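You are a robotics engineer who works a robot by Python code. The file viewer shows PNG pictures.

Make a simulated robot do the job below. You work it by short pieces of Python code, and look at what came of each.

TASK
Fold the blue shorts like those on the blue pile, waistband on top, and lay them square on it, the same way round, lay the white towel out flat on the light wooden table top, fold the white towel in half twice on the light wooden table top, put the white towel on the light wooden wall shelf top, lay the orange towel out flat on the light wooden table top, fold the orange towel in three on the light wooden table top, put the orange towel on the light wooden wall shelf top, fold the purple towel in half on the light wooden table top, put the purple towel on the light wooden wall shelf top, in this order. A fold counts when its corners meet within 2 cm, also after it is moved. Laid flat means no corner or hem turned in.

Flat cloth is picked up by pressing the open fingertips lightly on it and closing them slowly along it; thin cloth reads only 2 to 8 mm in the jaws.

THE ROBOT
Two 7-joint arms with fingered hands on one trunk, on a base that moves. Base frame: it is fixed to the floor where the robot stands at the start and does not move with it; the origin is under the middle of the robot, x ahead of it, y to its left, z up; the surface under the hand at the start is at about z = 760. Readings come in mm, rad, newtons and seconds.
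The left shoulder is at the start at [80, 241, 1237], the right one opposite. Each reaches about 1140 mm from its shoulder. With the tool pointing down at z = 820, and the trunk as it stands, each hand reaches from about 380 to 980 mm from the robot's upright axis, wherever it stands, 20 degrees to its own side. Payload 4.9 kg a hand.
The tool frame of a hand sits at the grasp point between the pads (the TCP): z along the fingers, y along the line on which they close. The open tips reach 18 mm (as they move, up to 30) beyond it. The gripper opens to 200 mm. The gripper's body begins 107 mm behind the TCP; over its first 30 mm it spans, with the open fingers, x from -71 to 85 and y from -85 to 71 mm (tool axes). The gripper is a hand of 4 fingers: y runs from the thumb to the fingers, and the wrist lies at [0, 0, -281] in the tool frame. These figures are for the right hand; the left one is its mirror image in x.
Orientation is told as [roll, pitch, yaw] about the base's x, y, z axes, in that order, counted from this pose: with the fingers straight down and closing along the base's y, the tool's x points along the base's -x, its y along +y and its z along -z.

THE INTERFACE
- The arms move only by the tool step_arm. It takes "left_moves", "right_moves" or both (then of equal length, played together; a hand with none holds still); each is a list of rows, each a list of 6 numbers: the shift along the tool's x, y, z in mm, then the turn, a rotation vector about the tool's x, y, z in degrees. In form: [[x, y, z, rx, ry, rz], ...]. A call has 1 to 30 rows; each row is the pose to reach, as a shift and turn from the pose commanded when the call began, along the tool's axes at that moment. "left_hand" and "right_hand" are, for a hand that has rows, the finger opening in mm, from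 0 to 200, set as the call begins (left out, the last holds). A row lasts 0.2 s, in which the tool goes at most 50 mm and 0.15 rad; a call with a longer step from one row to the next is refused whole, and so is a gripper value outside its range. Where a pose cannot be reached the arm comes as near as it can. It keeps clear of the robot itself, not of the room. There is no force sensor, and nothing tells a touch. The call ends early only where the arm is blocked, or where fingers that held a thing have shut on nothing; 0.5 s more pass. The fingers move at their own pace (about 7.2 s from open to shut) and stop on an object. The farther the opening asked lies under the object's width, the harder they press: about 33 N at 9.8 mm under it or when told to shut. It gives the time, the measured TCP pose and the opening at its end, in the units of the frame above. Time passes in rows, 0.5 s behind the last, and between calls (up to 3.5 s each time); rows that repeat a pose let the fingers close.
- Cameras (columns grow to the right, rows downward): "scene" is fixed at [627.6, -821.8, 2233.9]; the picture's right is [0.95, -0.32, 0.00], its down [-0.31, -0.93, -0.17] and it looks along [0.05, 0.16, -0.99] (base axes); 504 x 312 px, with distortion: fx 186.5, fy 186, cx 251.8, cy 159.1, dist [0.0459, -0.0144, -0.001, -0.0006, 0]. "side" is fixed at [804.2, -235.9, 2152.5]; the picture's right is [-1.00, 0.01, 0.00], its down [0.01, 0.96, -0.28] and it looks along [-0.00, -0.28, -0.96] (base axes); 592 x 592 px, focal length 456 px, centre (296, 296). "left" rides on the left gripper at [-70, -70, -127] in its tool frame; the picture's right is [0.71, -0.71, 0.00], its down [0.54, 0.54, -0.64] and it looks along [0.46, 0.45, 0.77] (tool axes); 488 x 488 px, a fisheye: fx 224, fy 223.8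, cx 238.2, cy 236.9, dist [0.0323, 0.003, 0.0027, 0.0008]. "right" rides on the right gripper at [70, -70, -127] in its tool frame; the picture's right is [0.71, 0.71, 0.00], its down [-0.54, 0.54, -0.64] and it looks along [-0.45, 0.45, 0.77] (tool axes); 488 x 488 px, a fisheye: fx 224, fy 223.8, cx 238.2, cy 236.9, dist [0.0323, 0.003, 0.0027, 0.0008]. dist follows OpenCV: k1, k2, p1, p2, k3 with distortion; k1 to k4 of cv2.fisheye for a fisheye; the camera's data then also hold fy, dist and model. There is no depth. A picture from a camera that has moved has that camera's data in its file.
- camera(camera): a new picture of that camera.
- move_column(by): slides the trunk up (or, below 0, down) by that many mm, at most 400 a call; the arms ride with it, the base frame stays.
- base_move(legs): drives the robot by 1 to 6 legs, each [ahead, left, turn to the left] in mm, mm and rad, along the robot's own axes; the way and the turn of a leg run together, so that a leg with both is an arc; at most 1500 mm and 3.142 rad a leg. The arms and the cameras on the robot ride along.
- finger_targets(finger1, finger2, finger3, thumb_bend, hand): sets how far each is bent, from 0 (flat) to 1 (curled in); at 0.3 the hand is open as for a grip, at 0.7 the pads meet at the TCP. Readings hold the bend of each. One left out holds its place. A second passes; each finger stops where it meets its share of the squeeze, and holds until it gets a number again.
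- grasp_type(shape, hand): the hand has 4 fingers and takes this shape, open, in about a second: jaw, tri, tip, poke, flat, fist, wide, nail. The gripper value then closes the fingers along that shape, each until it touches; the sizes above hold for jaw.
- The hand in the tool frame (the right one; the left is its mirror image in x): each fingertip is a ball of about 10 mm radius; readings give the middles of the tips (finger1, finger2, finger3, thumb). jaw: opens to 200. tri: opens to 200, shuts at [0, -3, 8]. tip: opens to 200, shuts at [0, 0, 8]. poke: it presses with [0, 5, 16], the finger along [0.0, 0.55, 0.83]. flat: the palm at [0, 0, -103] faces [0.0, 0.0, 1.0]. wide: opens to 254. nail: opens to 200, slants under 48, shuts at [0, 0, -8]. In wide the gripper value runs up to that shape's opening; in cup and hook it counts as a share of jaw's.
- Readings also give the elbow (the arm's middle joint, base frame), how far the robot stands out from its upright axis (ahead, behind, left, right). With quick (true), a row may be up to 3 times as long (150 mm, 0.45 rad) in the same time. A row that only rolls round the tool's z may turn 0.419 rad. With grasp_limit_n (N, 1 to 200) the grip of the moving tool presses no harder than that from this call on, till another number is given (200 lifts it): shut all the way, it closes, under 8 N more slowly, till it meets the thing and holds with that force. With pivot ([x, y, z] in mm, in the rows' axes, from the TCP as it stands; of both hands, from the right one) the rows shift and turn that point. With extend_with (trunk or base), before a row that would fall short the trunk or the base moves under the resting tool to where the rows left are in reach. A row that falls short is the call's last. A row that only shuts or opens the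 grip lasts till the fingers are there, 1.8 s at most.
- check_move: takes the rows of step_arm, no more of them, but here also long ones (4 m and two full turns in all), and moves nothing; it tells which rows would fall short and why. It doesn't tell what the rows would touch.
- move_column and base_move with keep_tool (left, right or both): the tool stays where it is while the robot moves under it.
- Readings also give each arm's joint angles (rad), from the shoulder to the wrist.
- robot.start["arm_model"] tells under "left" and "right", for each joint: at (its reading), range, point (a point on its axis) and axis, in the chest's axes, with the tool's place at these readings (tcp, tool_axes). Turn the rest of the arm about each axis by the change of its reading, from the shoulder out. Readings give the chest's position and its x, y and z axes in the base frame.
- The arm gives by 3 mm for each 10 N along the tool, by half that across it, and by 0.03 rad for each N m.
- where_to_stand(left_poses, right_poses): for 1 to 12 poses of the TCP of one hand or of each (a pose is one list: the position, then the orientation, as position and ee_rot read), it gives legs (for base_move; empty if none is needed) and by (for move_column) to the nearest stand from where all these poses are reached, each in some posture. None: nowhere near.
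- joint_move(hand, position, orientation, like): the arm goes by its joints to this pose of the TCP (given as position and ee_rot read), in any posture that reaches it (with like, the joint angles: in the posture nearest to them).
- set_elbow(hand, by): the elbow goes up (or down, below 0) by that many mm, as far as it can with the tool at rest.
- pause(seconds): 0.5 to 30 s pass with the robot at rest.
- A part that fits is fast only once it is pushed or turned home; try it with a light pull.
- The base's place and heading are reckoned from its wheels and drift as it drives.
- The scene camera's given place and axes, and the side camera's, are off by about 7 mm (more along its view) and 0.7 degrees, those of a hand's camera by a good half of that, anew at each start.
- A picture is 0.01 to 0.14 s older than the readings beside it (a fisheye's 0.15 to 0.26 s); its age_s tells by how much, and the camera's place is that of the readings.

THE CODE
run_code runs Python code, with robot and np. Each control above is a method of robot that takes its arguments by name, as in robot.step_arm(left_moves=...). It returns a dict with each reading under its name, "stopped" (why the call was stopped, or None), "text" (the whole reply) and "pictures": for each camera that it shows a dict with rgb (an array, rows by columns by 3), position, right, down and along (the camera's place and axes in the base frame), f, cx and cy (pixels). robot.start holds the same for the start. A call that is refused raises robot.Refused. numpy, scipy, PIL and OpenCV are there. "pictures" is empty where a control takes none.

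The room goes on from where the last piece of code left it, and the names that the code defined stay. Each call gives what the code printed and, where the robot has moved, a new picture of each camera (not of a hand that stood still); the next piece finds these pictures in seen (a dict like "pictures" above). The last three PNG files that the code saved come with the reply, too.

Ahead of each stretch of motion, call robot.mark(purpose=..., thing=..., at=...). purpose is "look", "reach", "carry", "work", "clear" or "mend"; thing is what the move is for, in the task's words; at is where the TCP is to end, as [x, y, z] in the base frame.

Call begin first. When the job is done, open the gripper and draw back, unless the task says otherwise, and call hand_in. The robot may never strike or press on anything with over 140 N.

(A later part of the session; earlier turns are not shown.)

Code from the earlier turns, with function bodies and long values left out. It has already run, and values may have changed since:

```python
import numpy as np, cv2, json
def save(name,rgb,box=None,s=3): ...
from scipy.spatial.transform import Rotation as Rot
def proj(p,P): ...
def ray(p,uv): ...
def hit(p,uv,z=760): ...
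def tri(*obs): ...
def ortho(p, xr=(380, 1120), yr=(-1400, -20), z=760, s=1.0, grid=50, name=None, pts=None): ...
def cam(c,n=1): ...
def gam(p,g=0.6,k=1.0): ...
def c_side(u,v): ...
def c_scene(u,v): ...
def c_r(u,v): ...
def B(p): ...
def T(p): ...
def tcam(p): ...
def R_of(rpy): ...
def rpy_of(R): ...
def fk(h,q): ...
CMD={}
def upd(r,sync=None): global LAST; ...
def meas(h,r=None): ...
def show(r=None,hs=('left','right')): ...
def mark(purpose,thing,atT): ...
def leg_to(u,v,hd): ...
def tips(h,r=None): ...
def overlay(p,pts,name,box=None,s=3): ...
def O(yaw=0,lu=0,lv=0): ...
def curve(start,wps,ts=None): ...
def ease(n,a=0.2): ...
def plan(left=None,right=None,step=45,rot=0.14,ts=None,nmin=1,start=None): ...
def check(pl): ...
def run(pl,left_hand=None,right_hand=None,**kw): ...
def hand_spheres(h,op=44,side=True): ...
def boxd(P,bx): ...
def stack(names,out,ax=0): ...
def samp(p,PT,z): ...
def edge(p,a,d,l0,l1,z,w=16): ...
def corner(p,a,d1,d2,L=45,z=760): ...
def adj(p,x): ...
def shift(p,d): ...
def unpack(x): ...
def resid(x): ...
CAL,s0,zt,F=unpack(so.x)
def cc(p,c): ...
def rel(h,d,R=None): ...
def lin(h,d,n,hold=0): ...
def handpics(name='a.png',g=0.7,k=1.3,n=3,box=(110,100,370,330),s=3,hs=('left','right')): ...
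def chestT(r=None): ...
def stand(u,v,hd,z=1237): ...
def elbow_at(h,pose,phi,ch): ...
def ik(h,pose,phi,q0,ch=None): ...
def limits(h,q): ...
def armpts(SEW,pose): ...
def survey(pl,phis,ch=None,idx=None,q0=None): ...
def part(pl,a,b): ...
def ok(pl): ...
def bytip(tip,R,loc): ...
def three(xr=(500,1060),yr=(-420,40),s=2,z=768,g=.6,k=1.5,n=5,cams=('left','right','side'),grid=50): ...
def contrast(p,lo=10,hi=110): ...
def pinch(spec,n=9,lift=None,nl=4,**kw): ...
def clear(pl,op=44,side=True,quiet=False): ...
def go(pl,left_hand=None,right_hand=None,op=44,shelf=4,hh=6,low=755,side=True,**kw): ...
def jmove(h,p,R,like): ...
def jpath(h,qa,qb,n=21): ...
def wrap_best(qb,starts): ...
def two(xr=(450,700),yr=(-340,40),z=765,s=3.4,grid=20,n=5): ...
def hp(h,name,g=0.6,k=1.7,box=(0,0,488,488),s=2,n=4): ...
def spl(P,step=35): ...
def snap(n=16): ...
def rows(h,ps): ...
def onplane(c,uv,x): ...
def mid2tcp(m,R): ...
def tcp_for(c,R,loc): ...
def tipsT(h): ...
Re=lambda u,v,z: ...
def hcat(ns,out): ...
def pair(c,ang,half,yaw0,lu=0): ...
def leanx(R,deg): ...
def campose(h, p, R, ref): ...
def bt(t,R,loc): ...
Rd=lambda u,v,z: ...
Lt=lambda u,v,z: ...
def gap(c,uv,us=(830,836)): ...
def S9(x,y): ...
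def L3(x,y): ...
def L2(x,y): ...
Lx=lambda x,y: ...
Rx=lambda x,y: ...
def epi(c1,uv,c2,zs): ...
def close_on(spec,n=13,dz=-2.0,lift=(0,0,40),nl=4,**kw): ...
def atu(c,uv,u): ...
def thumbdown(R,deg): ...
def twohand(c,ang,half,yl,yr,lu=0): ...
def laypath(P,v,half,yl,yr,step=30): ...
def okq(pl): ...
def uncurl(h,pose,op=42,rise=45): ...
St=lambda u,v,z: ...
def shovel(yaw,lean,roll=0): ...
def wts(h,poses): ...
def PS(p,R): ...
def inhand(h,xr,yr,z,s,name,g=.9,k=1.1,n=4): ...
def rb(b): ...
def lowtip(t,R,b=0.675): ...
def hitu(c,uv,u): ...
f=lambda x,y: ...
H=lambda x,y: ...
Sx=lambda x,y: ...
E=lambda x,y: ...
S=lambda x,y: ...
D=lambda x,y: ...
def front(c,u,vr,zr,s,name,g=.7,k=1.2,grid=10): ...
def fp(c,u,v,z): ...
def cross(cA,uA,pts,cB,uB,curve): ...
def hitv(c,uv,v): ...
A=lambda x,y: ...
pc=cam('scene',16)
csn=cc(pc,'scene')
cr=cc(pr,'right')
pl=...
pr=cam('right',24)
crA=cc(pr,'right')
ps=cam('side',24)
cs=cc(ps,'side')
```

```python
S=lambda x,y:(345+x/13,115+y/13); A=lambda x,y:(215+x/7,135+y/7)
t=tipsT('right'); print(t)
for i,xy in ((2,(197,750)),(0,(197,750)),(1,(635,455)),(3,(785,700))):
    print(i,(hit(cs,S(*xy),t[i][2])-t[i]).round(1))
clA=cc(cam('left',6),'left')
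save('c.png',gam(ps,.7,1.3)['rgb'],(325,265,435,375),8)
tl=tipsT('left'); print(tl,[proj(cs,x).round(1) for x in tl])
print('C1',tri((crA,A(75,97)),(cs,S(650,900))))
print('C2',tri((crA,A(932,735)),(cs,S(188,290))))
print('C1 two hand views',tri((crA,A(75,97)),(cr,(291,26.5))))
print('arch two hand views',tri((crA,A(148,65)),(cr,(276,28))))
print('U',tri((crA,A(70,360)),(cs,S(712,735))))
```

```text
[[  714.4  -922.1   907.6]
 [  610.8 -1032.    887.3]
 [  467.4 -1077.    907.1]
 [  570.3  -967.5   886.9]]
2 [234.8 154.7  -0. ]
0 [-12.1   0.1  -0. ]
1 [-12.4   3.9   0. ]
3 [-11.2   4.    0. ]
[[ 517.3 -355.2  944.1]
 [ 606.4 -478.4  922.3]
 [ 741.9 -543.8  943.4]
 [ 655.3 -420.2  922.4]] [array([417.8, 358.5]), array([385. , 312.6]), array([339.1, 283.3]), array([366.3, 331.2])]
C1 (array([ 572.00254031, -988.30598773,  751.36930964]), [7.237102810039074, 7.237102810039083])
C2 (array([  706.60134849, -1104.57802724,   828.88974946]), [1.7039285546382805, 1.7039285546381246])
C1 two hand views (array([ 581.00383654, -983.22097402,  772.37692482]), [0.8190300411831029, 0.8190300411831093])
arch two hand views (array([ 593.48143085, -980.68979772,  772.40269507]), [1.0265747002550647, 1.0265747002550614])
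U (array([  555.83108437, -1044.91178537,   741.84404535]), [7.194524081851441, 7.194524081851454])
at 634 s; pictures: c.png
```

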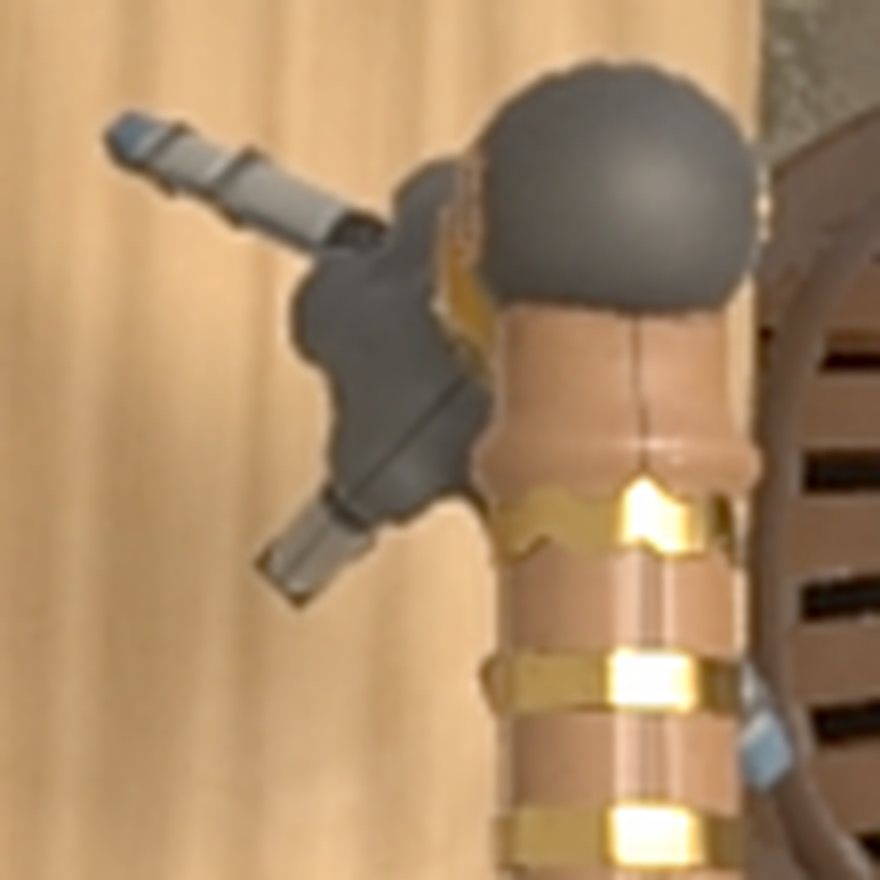

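```python
DRIFT=np.array([1.,7.5,0]); DROT=0.5
def cc(p,c):
    q=adj(tcam(p),CAL[c])
    if c in('side','scene'):
        q=dict(shift(q,DRIFT)); Rz=Rot.from_euler('z',DROT,degrees=True).as_matrix(); c0=np.array([640,-450,0.])
        q['position']=Rz@(np.array(q['position'])-c0)+c0
        for k in('right','down','along'): q[k]=Rz@np.array(q[k])
    return q
cs=cc(ps,'side'); csn=cc(cam('scene',16),'scene')
print('C1',tri((crA,A(75,97)),(cs,S(650,900))))
print('C2',tri((crA,A(932,735)),(cs,S(188,290))))
print('U',tri((crA,A(70,360)),(cs,S(712,735))))
for z in(765,780,795,810,825): print(z,hit(crA,A(932,735),z).round(0),hit(cs,S(188,290),z).round(0))
ortho(gam(csn,.8,1.2),xr=(480,820),yr=(-1260,-920),z=790,s=3,name='c.png')
```

```text
C1 (array([ 577.95898422, -989.0532552 ,  752.13310694]), [1.3102133444736133, 1.3102133444740356])
C2 (array([  716.83996675, -1122.71298849,   808.49444968]), [0.3904977946056952, 0.3904977946059733])
U (array([  564.49641944, -1038.08328492,   755.87947598]), [1.1190068573647016, 1.119006857364954])
765 [  738. -1168.   765.] [  714. -1154.   765.]
780 [  731. -1152.   780.] [  715. -1143.   780.]
795 [  723. -1137.   795.] [  716. -1132.   795.]
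810 [  716. -1122.   810.] [  717. -1121.   810.]
825 [  709. -1106.   825.] [  718. -1110.   825.]
at 634 s; pictures: c.png
```

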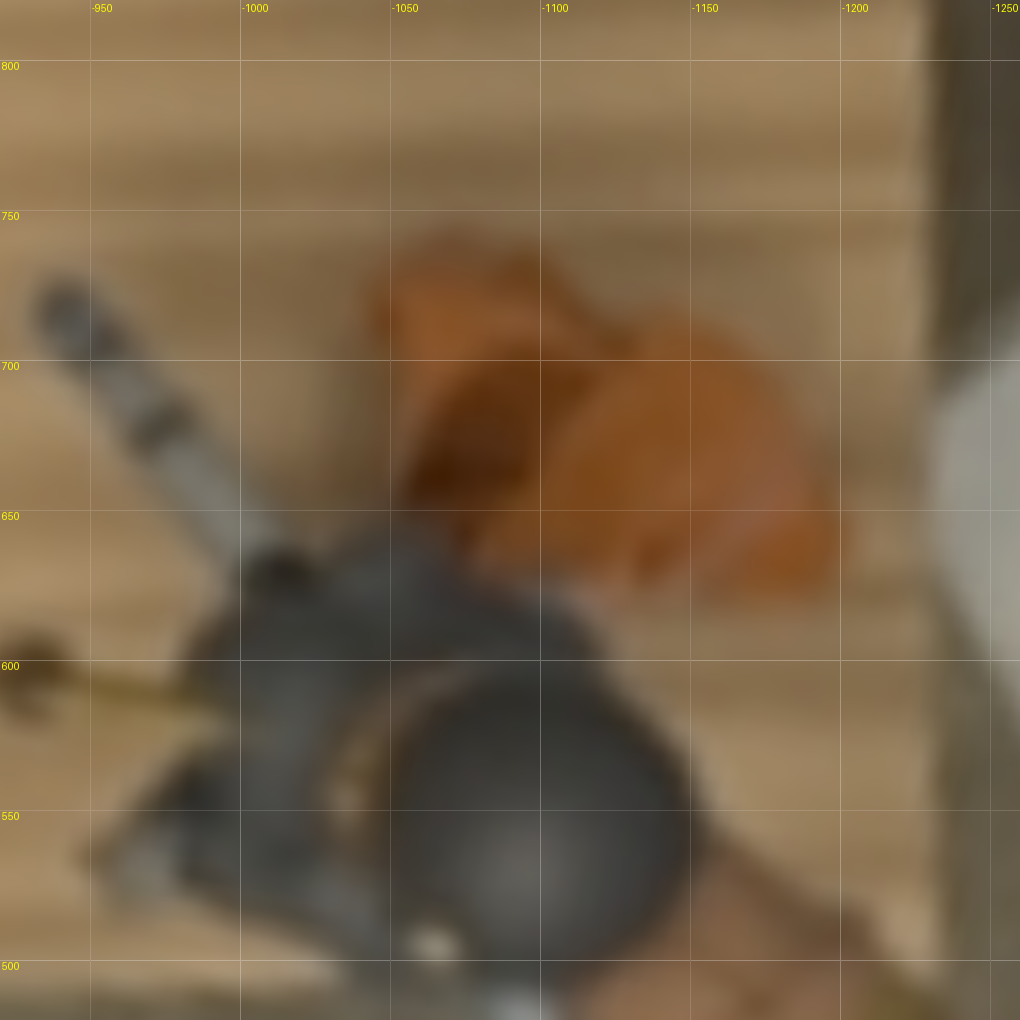

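```python
mark('reach','orange towel',(712,-1135,810))
pl=plan(right=[PS((660,-1075,915),O(145)),PS((728,-1150,890),O(72,-9,4))],
        left=[PS((610,-650,930),O(165,0,-6)),PS((590,-900,895),O(190,0,-12))],step=38,rot=0.149)
go(pl,op=56); show()
pr=cam('right',16); crB=cc(pr,'right'); pl_=cam('left',16); clB=cc(pl_,'left')
save('a.png',gam(pr,.65,1.25)['rgb'],(150,90,400,340),4.4)
save('b.png',gam(pl_,.65,1.25)['rgb'],(130,130,350,350),4.4)
print(crB['position'],clB['position'])
```

```text
rows 22 lshelf=228@7 lwall=439@8 llow=870@21 rshelf=271@6 rwall=380@17 rlow=866@21 hh=123@16
t 638.5 base T [ 146. -588.] 0.0 chest z 1232.0
left: T [ 590.2 -899.6  894.3] rpy [  11.7   -1.8 -170.3] open 54.7 elbow [ 654. -431. 1132.] q [-0.1   1.34 -1.49  1.76  1.29 -1.49  0.44] err [ 0.2  0.4 -0.7]
   tips [[-147.3, 0.1, -14.1], [0.1, 37.2, 7.9], [146.0, 0.1, -12.8], [0.1, -38.8, 8.0]] [0.0, 0.59, 0.0, 0.59]
right: T [  727.4 -1149.8   889.7] rpy [ 9.9 -1.2 72.2] open 56.0 elbow [  374. -1252.  1273.] q [ 1.33  1.68 -1.82  1.67 -1.36  1.44  0.6 ] err [-0.6  0.2 -0.3]
   tips [[145.4, 0.0, -12.9], [-0.7, 38.1, 7.5], [-146.1, 0.1, -12.4], [-0.8, -38.1, 7.7]] [0.0, 0.59, 0.0, 0.59]
[  788.92206655 -1243.2175244    999.93789812] [ 505.39477254 -815.65729391 1011.0621747 ]
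at 638 s; pictures: scene, right, left, side, a.png, b.png
```

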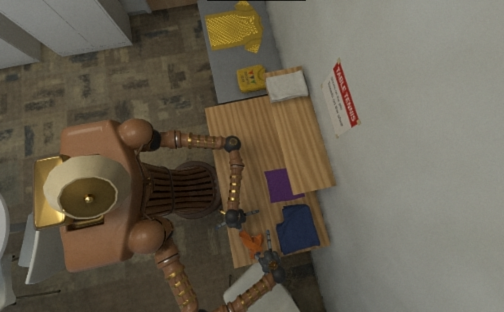

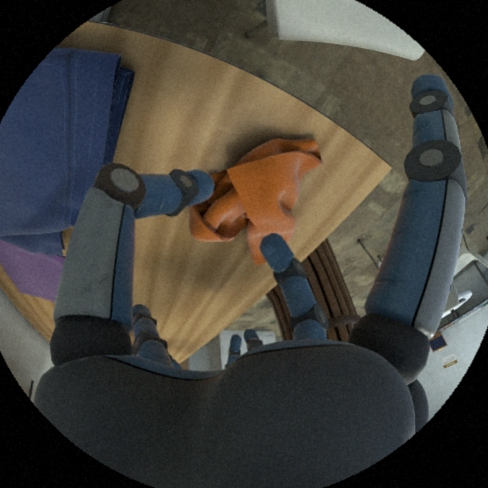

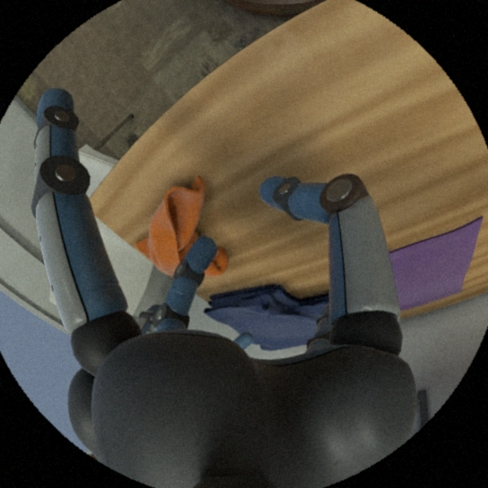

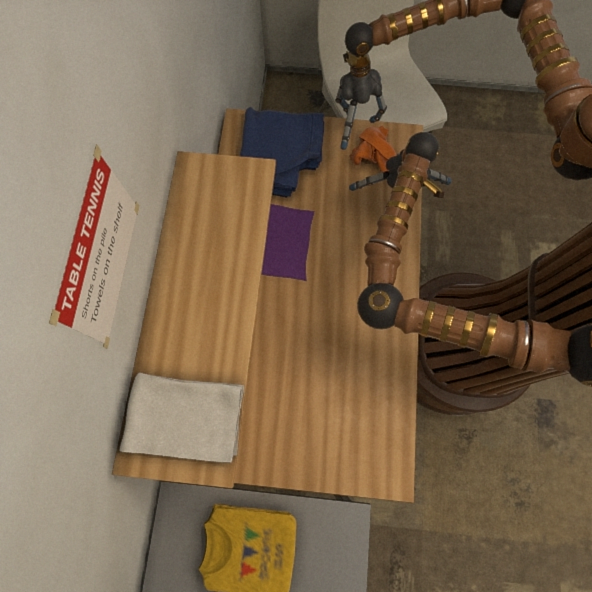

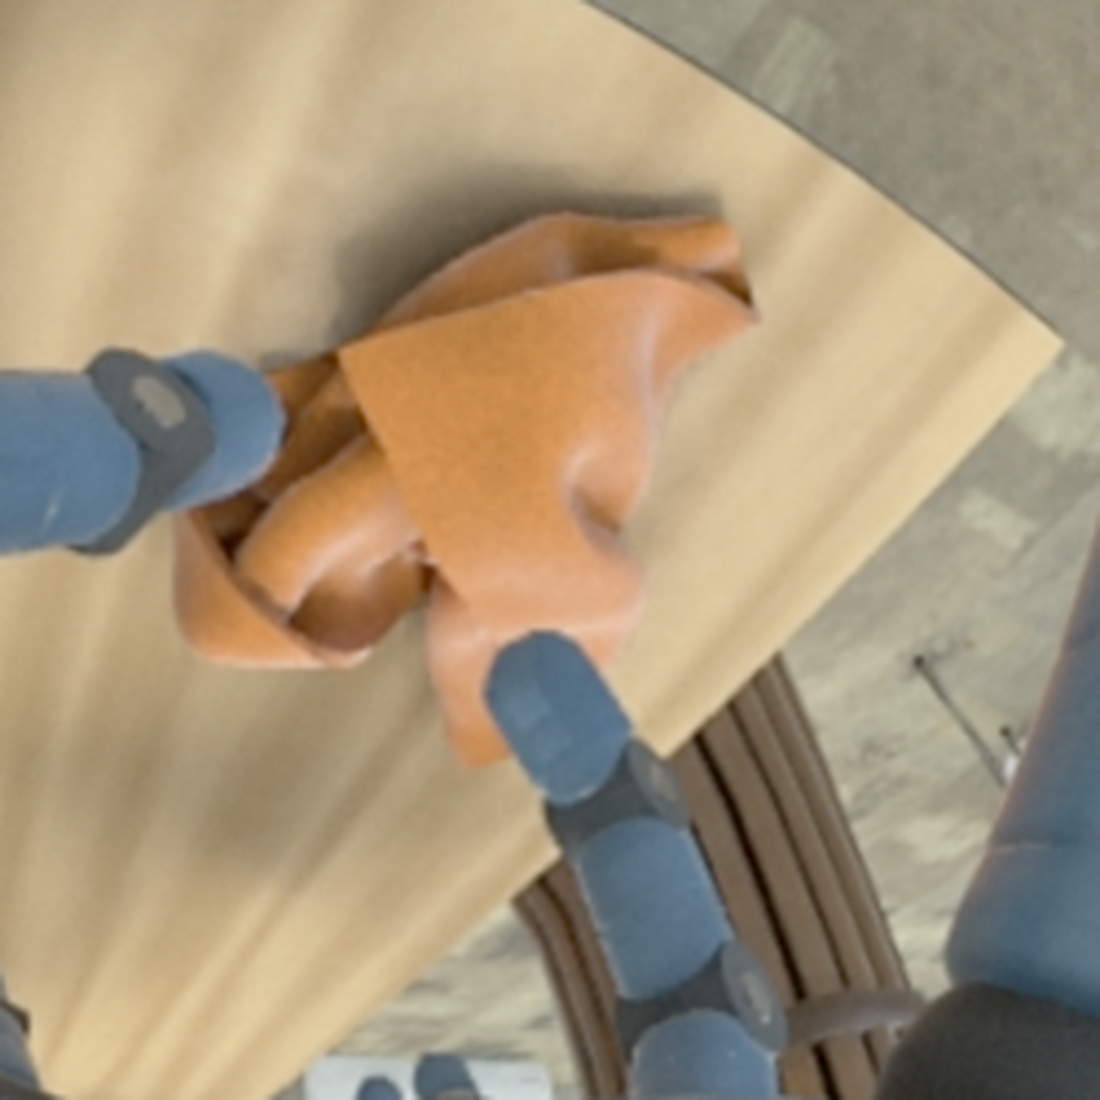

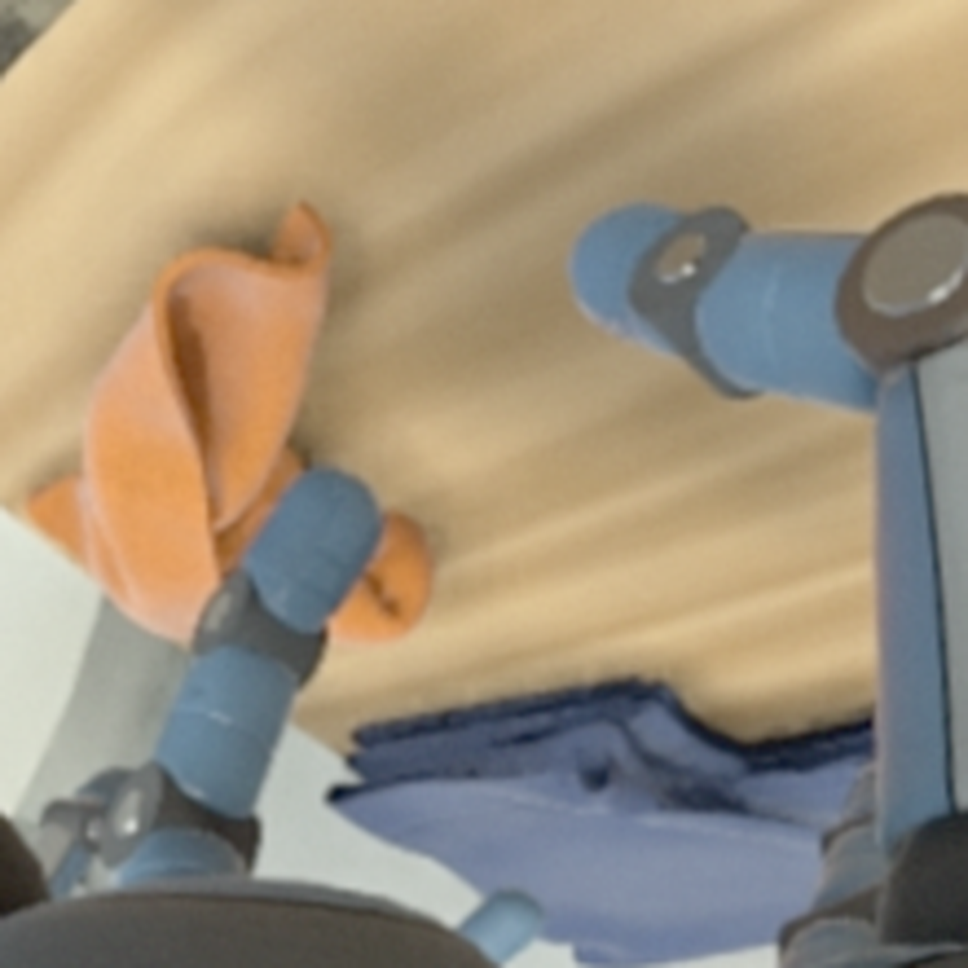

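```python
Bq=lambda x,y:(150+x/4.4,90+y/4.4); Lq=lambda x,y:(130+x/4.4,130+y/4.4)
C2,_=tri((crB,Bq(338,350)),(crA,A(932,735))); print('C2',C2,_)
def edge3(cA_,ptsA,cB_,curveB):
    "points of an edge seen in A, matched to its polyline in B"
    cb=np.array(curveB,float); t=np.linspace(0,len(cb)-1,300); dense=np.stack([np.interp(t,np.arange(len(cb)),cb[:,i]) for i in(0,1)],1)
    for uv in ptsA:
        best=min((tri((cA_,uv),(cB_,tuple(q))) for q in dense),key=lambda r:r[1][0]); print('  ',best[0].round(1),round(best[1][0],2))
print('E'); edge3(crB,[Bq(362,400),Bq(385,455),Bq(420,540)],crA,[A(932,735),A(850,715),A(700,660),A(640,628),A(420,520),A(220,462)])
print('G'); edge3(crB,[Bq(400,328),Bq(470,308),Bq(540,290),Bq(640,268)],crA,[A(932,735),A(900,790),A(850,860),A(790,905),A(720,925)])
print('C1 tip',tri((clB,Lq(303,203)),(crA,A(75,97))))
print('C1 arch',tri((clB,Lq(326,255)),(crA,A(155,90))))
print('bowl low',tri((clB,Lq(200,252)),(crA,A(75,290))))
print('under layer',tri((crB,Bq(335,372)),(crA,A(858,712))))
```

```text
C2 [  722.92937586 -1138.13160392   794.41299655] [0.9352637800607458, 0.9352637800607286]
E
   [  711.2 -1129.2   796.9] 0.03
   [  700.3 -1119.3   801.9] 0.01
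   [  681.8 -1102.1   808.5] 0.03
G
   [  713.  -1152.1   799.2] 0.01
   [  702.  -1164.8   802.1] 0.02
   [  689.1 -1175.5   800.9] 0.02
   [  673.6 -1188.1   796.2] 5.42
C1 tip (array([ 580.75109161, -985.90804278,  762.0172582 ]), [0.3667697817730744, 0.36676978177314])
C1 arch (array([ 595.00472906, -983.97254186,  774.23887955]), [0.40942951234358177, 0.4094295123437734])
bowl low (array([  572.63348681, -1016.36787674,   775.87099693]), [1.2902348294289694, 1.2902348294288748])
under layer (array([  713.32462304, -1131.06168407,   787.80633372]), [4.915657645845774, 4.915657645845741])
at 638 s; pictures: none, as the robot has not moved
```

```python
Rg=thumbdown(O(78),36); print(Rg.round(2))
mid=np.array([0,0,8.])
pl=plan(right=[bt((738,-1146,828),Rg,mid)],step=20,rot=0.12)
go(pl,op=56); show(hs=('right',)); print(tipsT('right'))
pr=cam('right',16); crC=cc(pr,'right'); print(crC['position'])
save('a.png',gam(pr,.6,1.3)['rgb'],(130,100,400,370),4)
```

```text
[[-0.21 -0.79 -0.57]
 [-0.98  0.17  0.12]
 [ 0.    0.59 -0.81]]
rows 5 rshelf=314@0 rwall=253@4 rlow=797@4 hh=125@0
t 640.0 base T [ 146. -588.] 0.0 chest z 1232.0
right: T [  742.4 -1146.9   834.9] rpy [36.2 -0.1 77.9] open 56.0 elbow [  507. -1178.  1205.] q [ 0.98  1.54 -1.96  1.1  -1.23  1.81  0.3 ] err [-0.2  0.1  0.4]
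   tips [[145.4, 0.0, -12.9], [-0.7, 38.1, 7.5], [-146.1, 0.1, -12.4], [-0.8, -38.1, 7.7]] [0.0, 0.59, 0.0, 0.59]
[[  719.3 -1290.7   845. ]
 [  708.2 -1138.8   851.4]
 [  780.2 -1005.6   845.3]
 [  768.2 -1151.6   806.2]]
[  852.95018718 -1240.37950648   896.29686566]
at 640 s; pictures: scene, right, side, a.png
```

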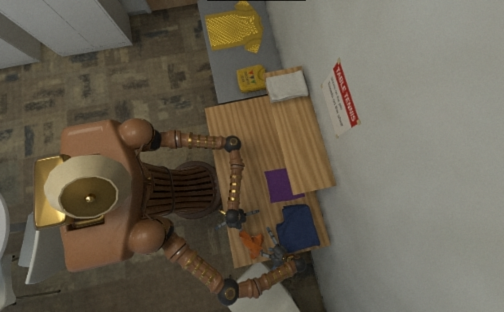

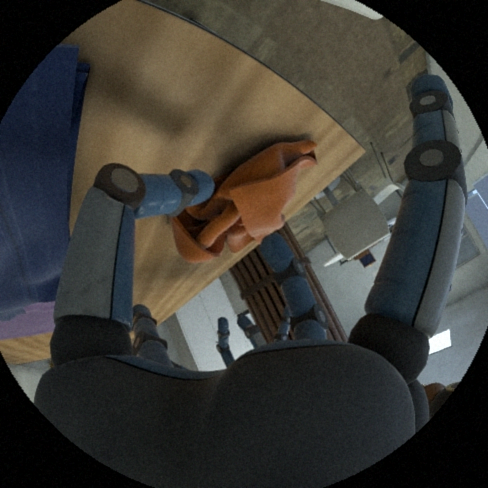

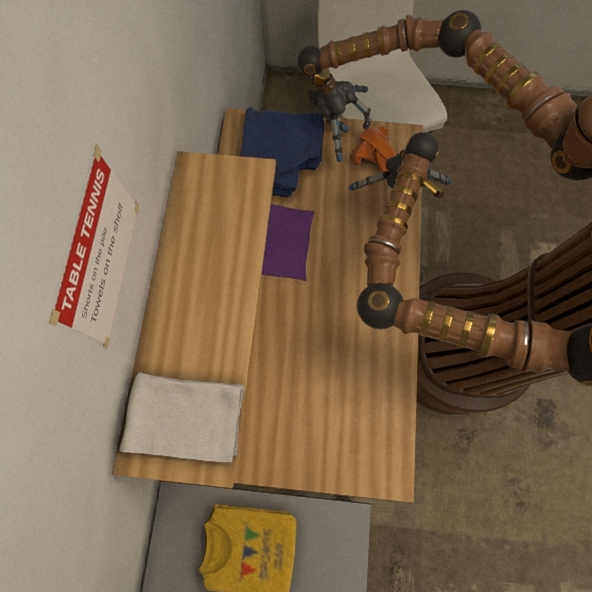

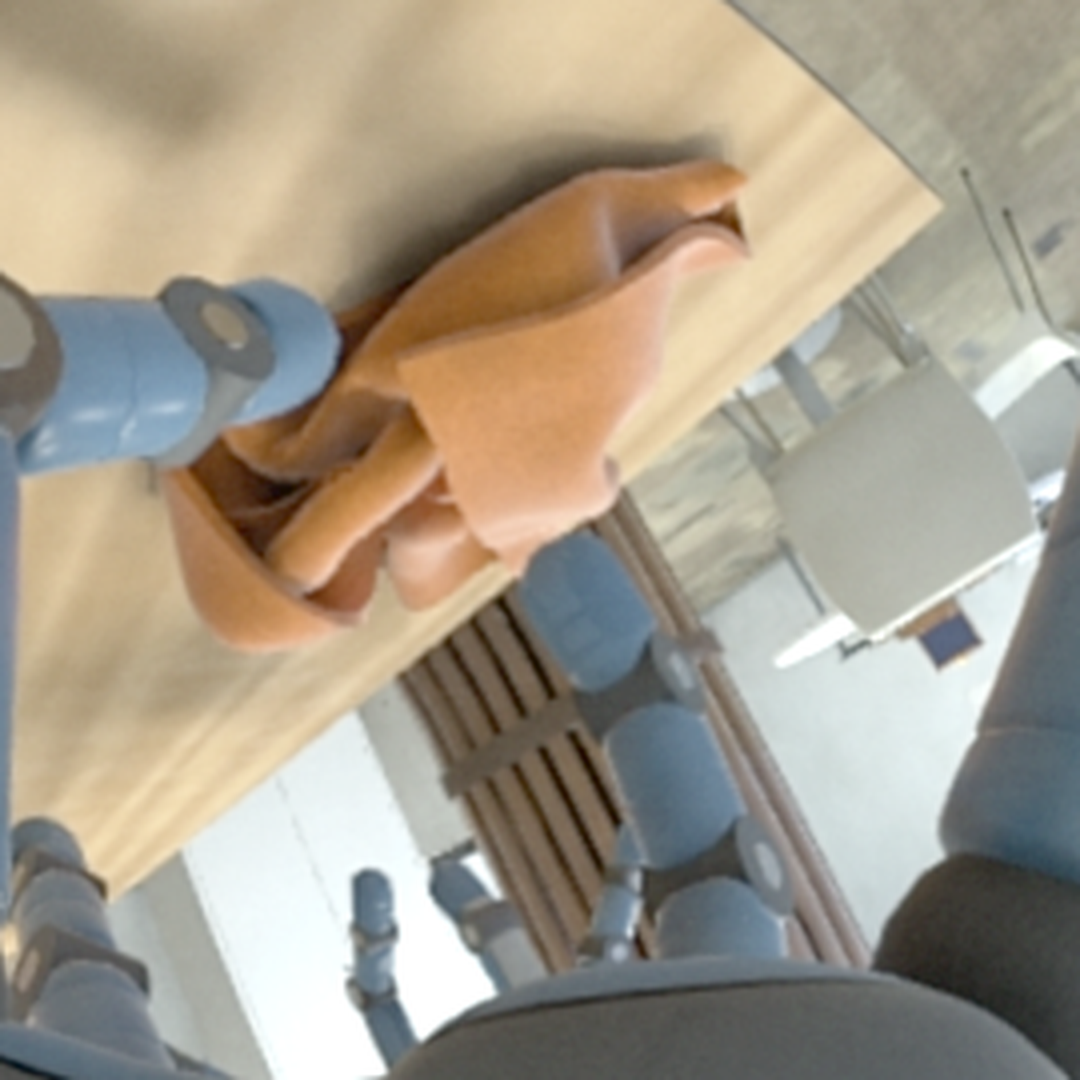

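```python
def by_tips(th_,f2_,yaw):
    "pose whose pinch tips lie at th_ and f2_ (lean from their height difference)"
    th_=np.array(th_,float); f2_=np.array(f2_,float); d=f2_-th_
    lean=np.degrees(np.arctan2(d[2],np.hypot(d[0],d[1])))
    R=thumbdown(O(yaw),lean) if lean>0 else shovel(yaw,-lean)
    return bt((th_+f2_)/2,R,np.array([0,0,8.]))
p1=by_tips((733,-1142,788),(670,-1140,816),88)
a=plan(right=[(p1[0]+[9,0,12],p1[1]),p1],step=12,rot=0.1)
go(a,right_hand=49,op=49); show(hs=('right',)); print(tipsT('right'))
pr=cam('right',8); save('a.png',gam(pr,.6,1.3)['rgb'],(130,100,400,370),4)
```

```text
rows 7 rshelf=309@3 rwall=261@0 rlow=779@6 hh=119@3
t 641.7 base T [ 146. -588.] 0.0 chest z 1232.0
right: T [  704.8 -1140.7   809.3] rpy [23.7  0.  88.2] open 48.6 elbow [  437. -1226.  1226.] q [ 1.17  1.59 -1.96  1.51 -1.38  1.57  0.33] err [ 0.1  0.4 -0. ]
   tips [[143.5, 0.0, -10.4], [-0.4, 33.9, 7.8], [-146.1, 0.1, -12.4], [-0.3, -34.1, 7.5]] [0.0, 0.61, 0.0, 0.6]
[[  704.5 -1284.3   818.8]
 [  670.7 -1139.2   815.8]
 [  714.4  -994.9   820.7]
 [  733.  -1141.3   788.7]]
at 642 s; pictures: scene, right, side, a.png
```

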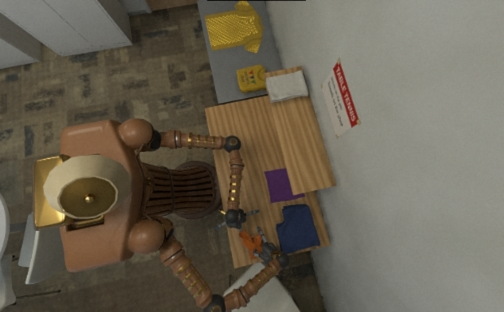

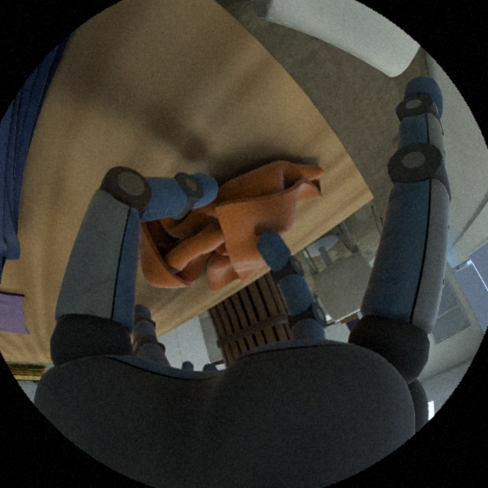

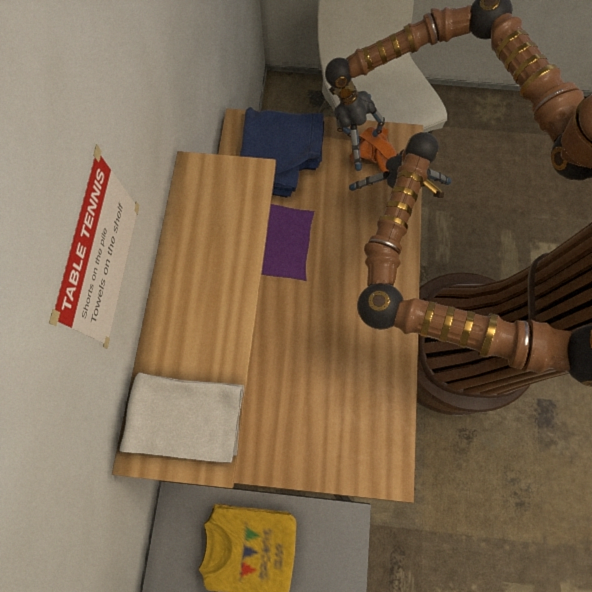

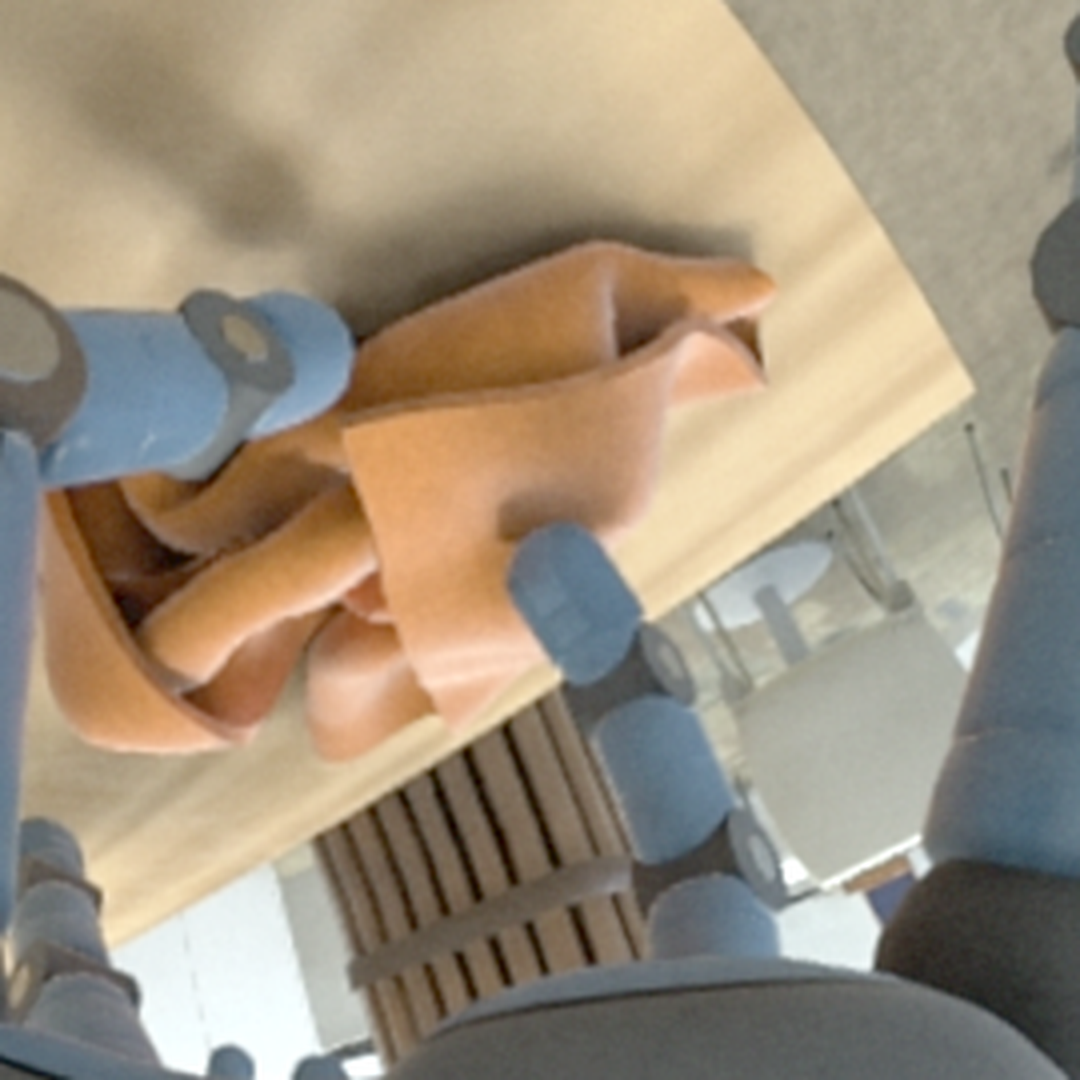

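```python
p2=by_tips((698,-1141,804),(680,-1140,815),88)
c=curve(CMD['right'],[p2]); ps_=[c(min(1,(i+0.5)/9)) for i in range(10)]
ps_=[(p+[0,0,0.02*i],R) for i,(p,R) in enumerate(ps_)]
ps_+=[(p2[0]+np.array([0,-2,35.])*k,p2[1]) for k in(.05,.25,.6,1)]
run({'right':ps_},right_hand=0); show(hs=('right',)); print(tipsT('right'))
pr=cam('right',8); save('a.png',gam(pr,.6,1.3)['rgb'],(130,100,400,370),4)
pl_=cam('left',8); save('b.png',gam(pl_,.65,1.25)['rgb'],(100,130,320,350),4.4)
```

```text
t 645.0 base T [ 146. -588.] 0.0 chest z 1232.0
right: T [  692.4 -1142.3   852.4] rpy [31.4  0.  88.1] open 0.0 elbow [  453. -1217.  1245.] q [ 1.13  1.63 -1.96  1.46 -1.29  1.71  0.31] err [-0.7  0.4  1.1]
   tips [[128.0, -0.3, 1.1], [0.1, 14.3, 10.4], [-117.9, 0.0, 5.5], [0.0, -3.9, 10.1]] [0.17, 0.66, 0.25, 0.7]
[[  687.8 -1270.2   851.3]
 [  674.8 -1141.8   851. ]
 [  693.6 -1024.3   847.7]
 [  690.5 -1142.2   841.7]]
at 645 s; pictures: scene, right, side, a.png, b.png
```

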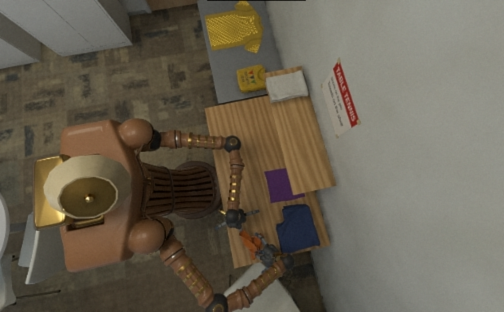

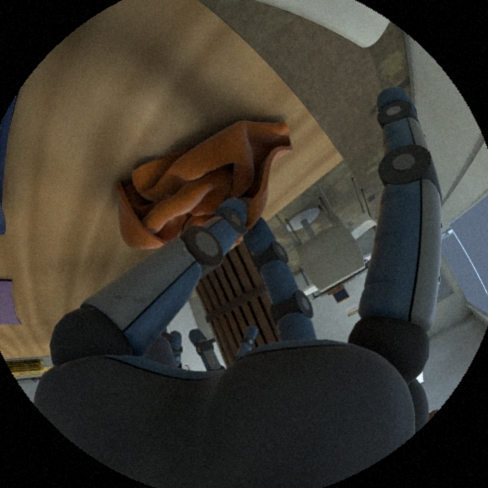

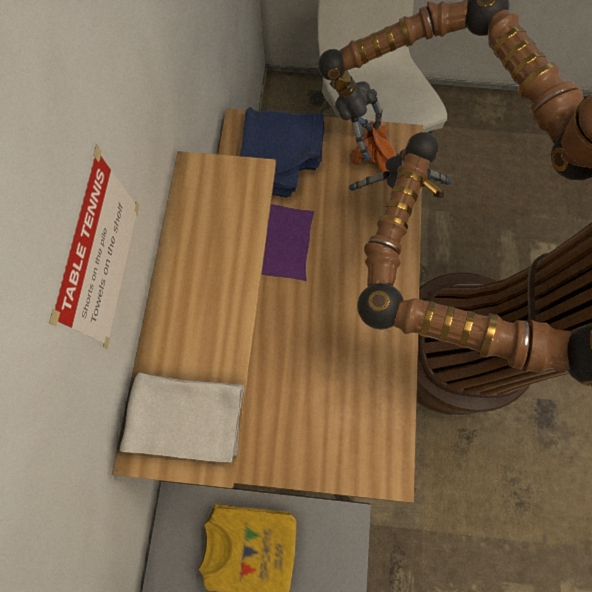

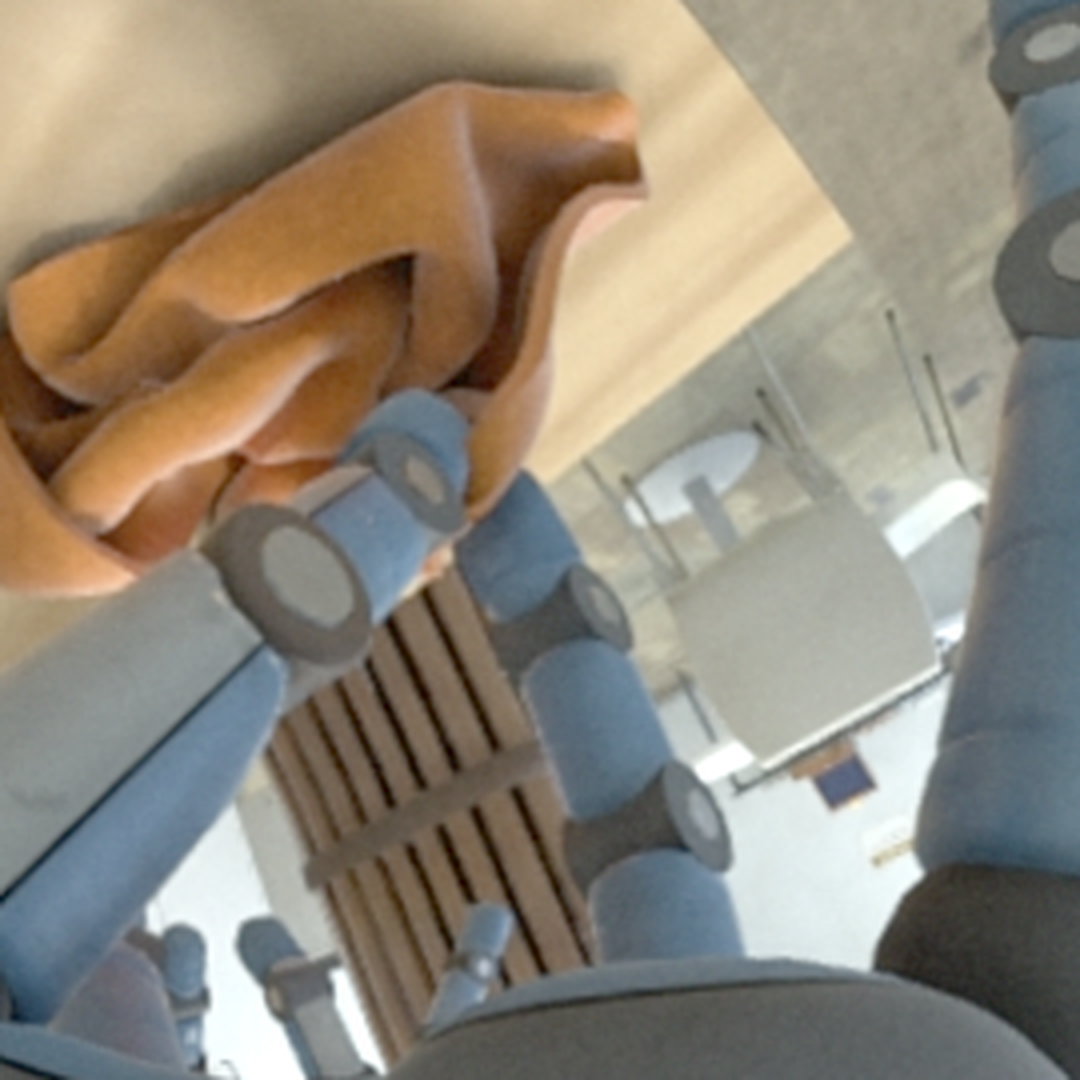

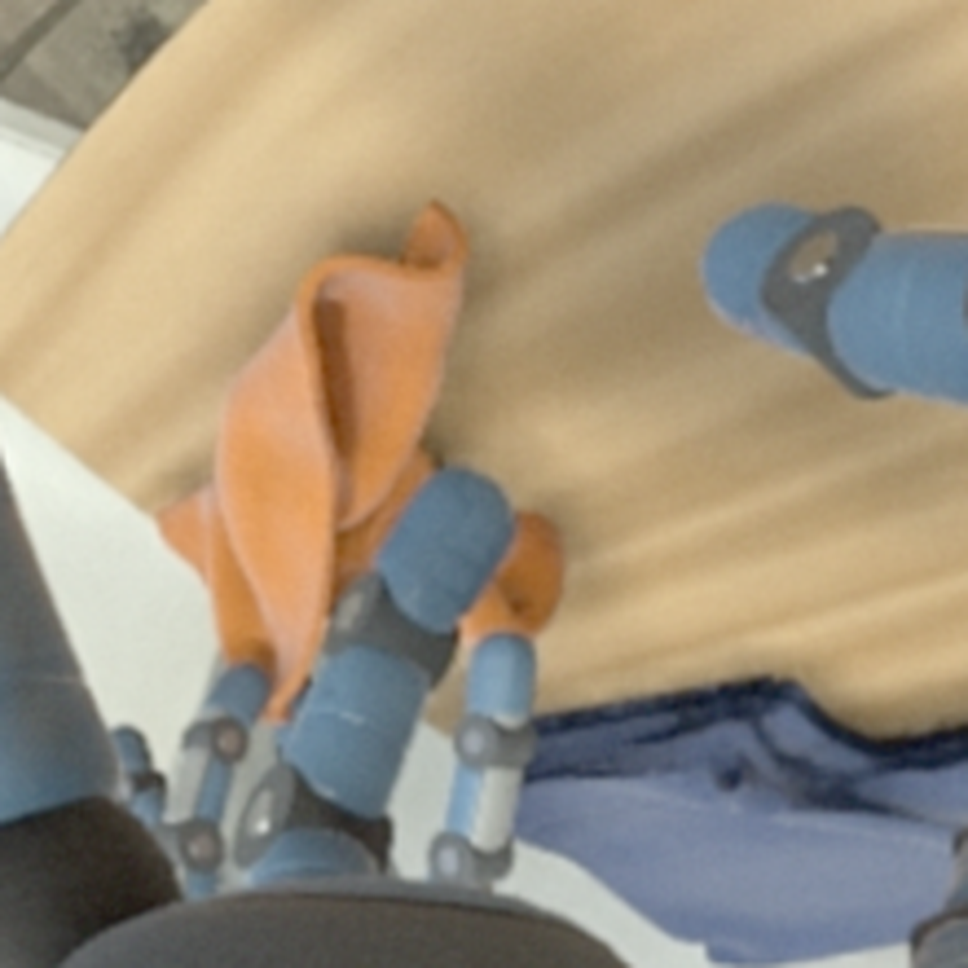

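```python
mark('reach','orange towel',(590,-1001,776))
Rl=thumbdown(O(222),3); print(Rl[:,1])
pl=plan(right=[PS((684,-1150,885),thumbdown(O(58),18))],left=[PS((585,-970,850),O(212,0,-5)),PS((588,-1000,806),Rl)],step=22,rot=0.12)
go(pl,op=40); show(); print(tipsT('left'))
pl_=cam('left',8); clC=cc(pl_,'left'); ortho(gam(clC,.65,1.25),xr=(520,700),yr=(-1100,-920),z=770,s=5,name='a.png',grid=20,pts=tipsT('left'))
pr=cam('right',8); save('b.png',gam(pr,.6,1.3)['rgb'],(100,80,400,380),3.3)
```

```text
[ 0.66821359 -0.74212637  0.05233596]
rows 9 lshelf=277@0 lwall=458@0 llow=786@8 rshelf=314@0 rwall=321@0 rlow=822@0 hh=71@8
t 648.0 base T [ 146. -588.] 0.0 chest z 1233.4
left: T [  588.2 -1000.7   806.2] rpy [   3.1    0.  -138.1] open 54.7 elbow [ 593. -571. 1108.] q [-0.45  1.28 -1.5   1.27  1.23 -1.52  0.87] err [ 0.2 -0.7  0.2]
   tips [[-147.3, 0.1, -14.1], [0.1, 37.2, 7.9], [146.0, 0.1, -12.8], [0.1, -38.8, 8.0]] [0.0, 0.59, 0.0, 0.59]
right: T [  683.2 -1149.7   884.9] rpy [18.2 -0.1 58. ] open 0.0 elbow [  360. -1256.  1273.] q [ 1.36  1.68 -1.86  1.66 -1.25  1.49  0.78] err [-0.8  0.3 -0.1]
   tips [[115.4, 0.3, 5.9], [1.0, 14.6, 11.6], [-116.6, 0.0, 6.7], [0.0, -3.9, 10.1]] [0.26, 0.67, 0.26, 0.7]
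[[  478.  -1098.5   820.3]
 [  613.3 -1028.6   800.3]
 [  696.5  -902.8   819. ]
 [  562.7  -972.1   796.1]]
at 648 s; pictures: scene, right, left, side, a.png, b.png
```

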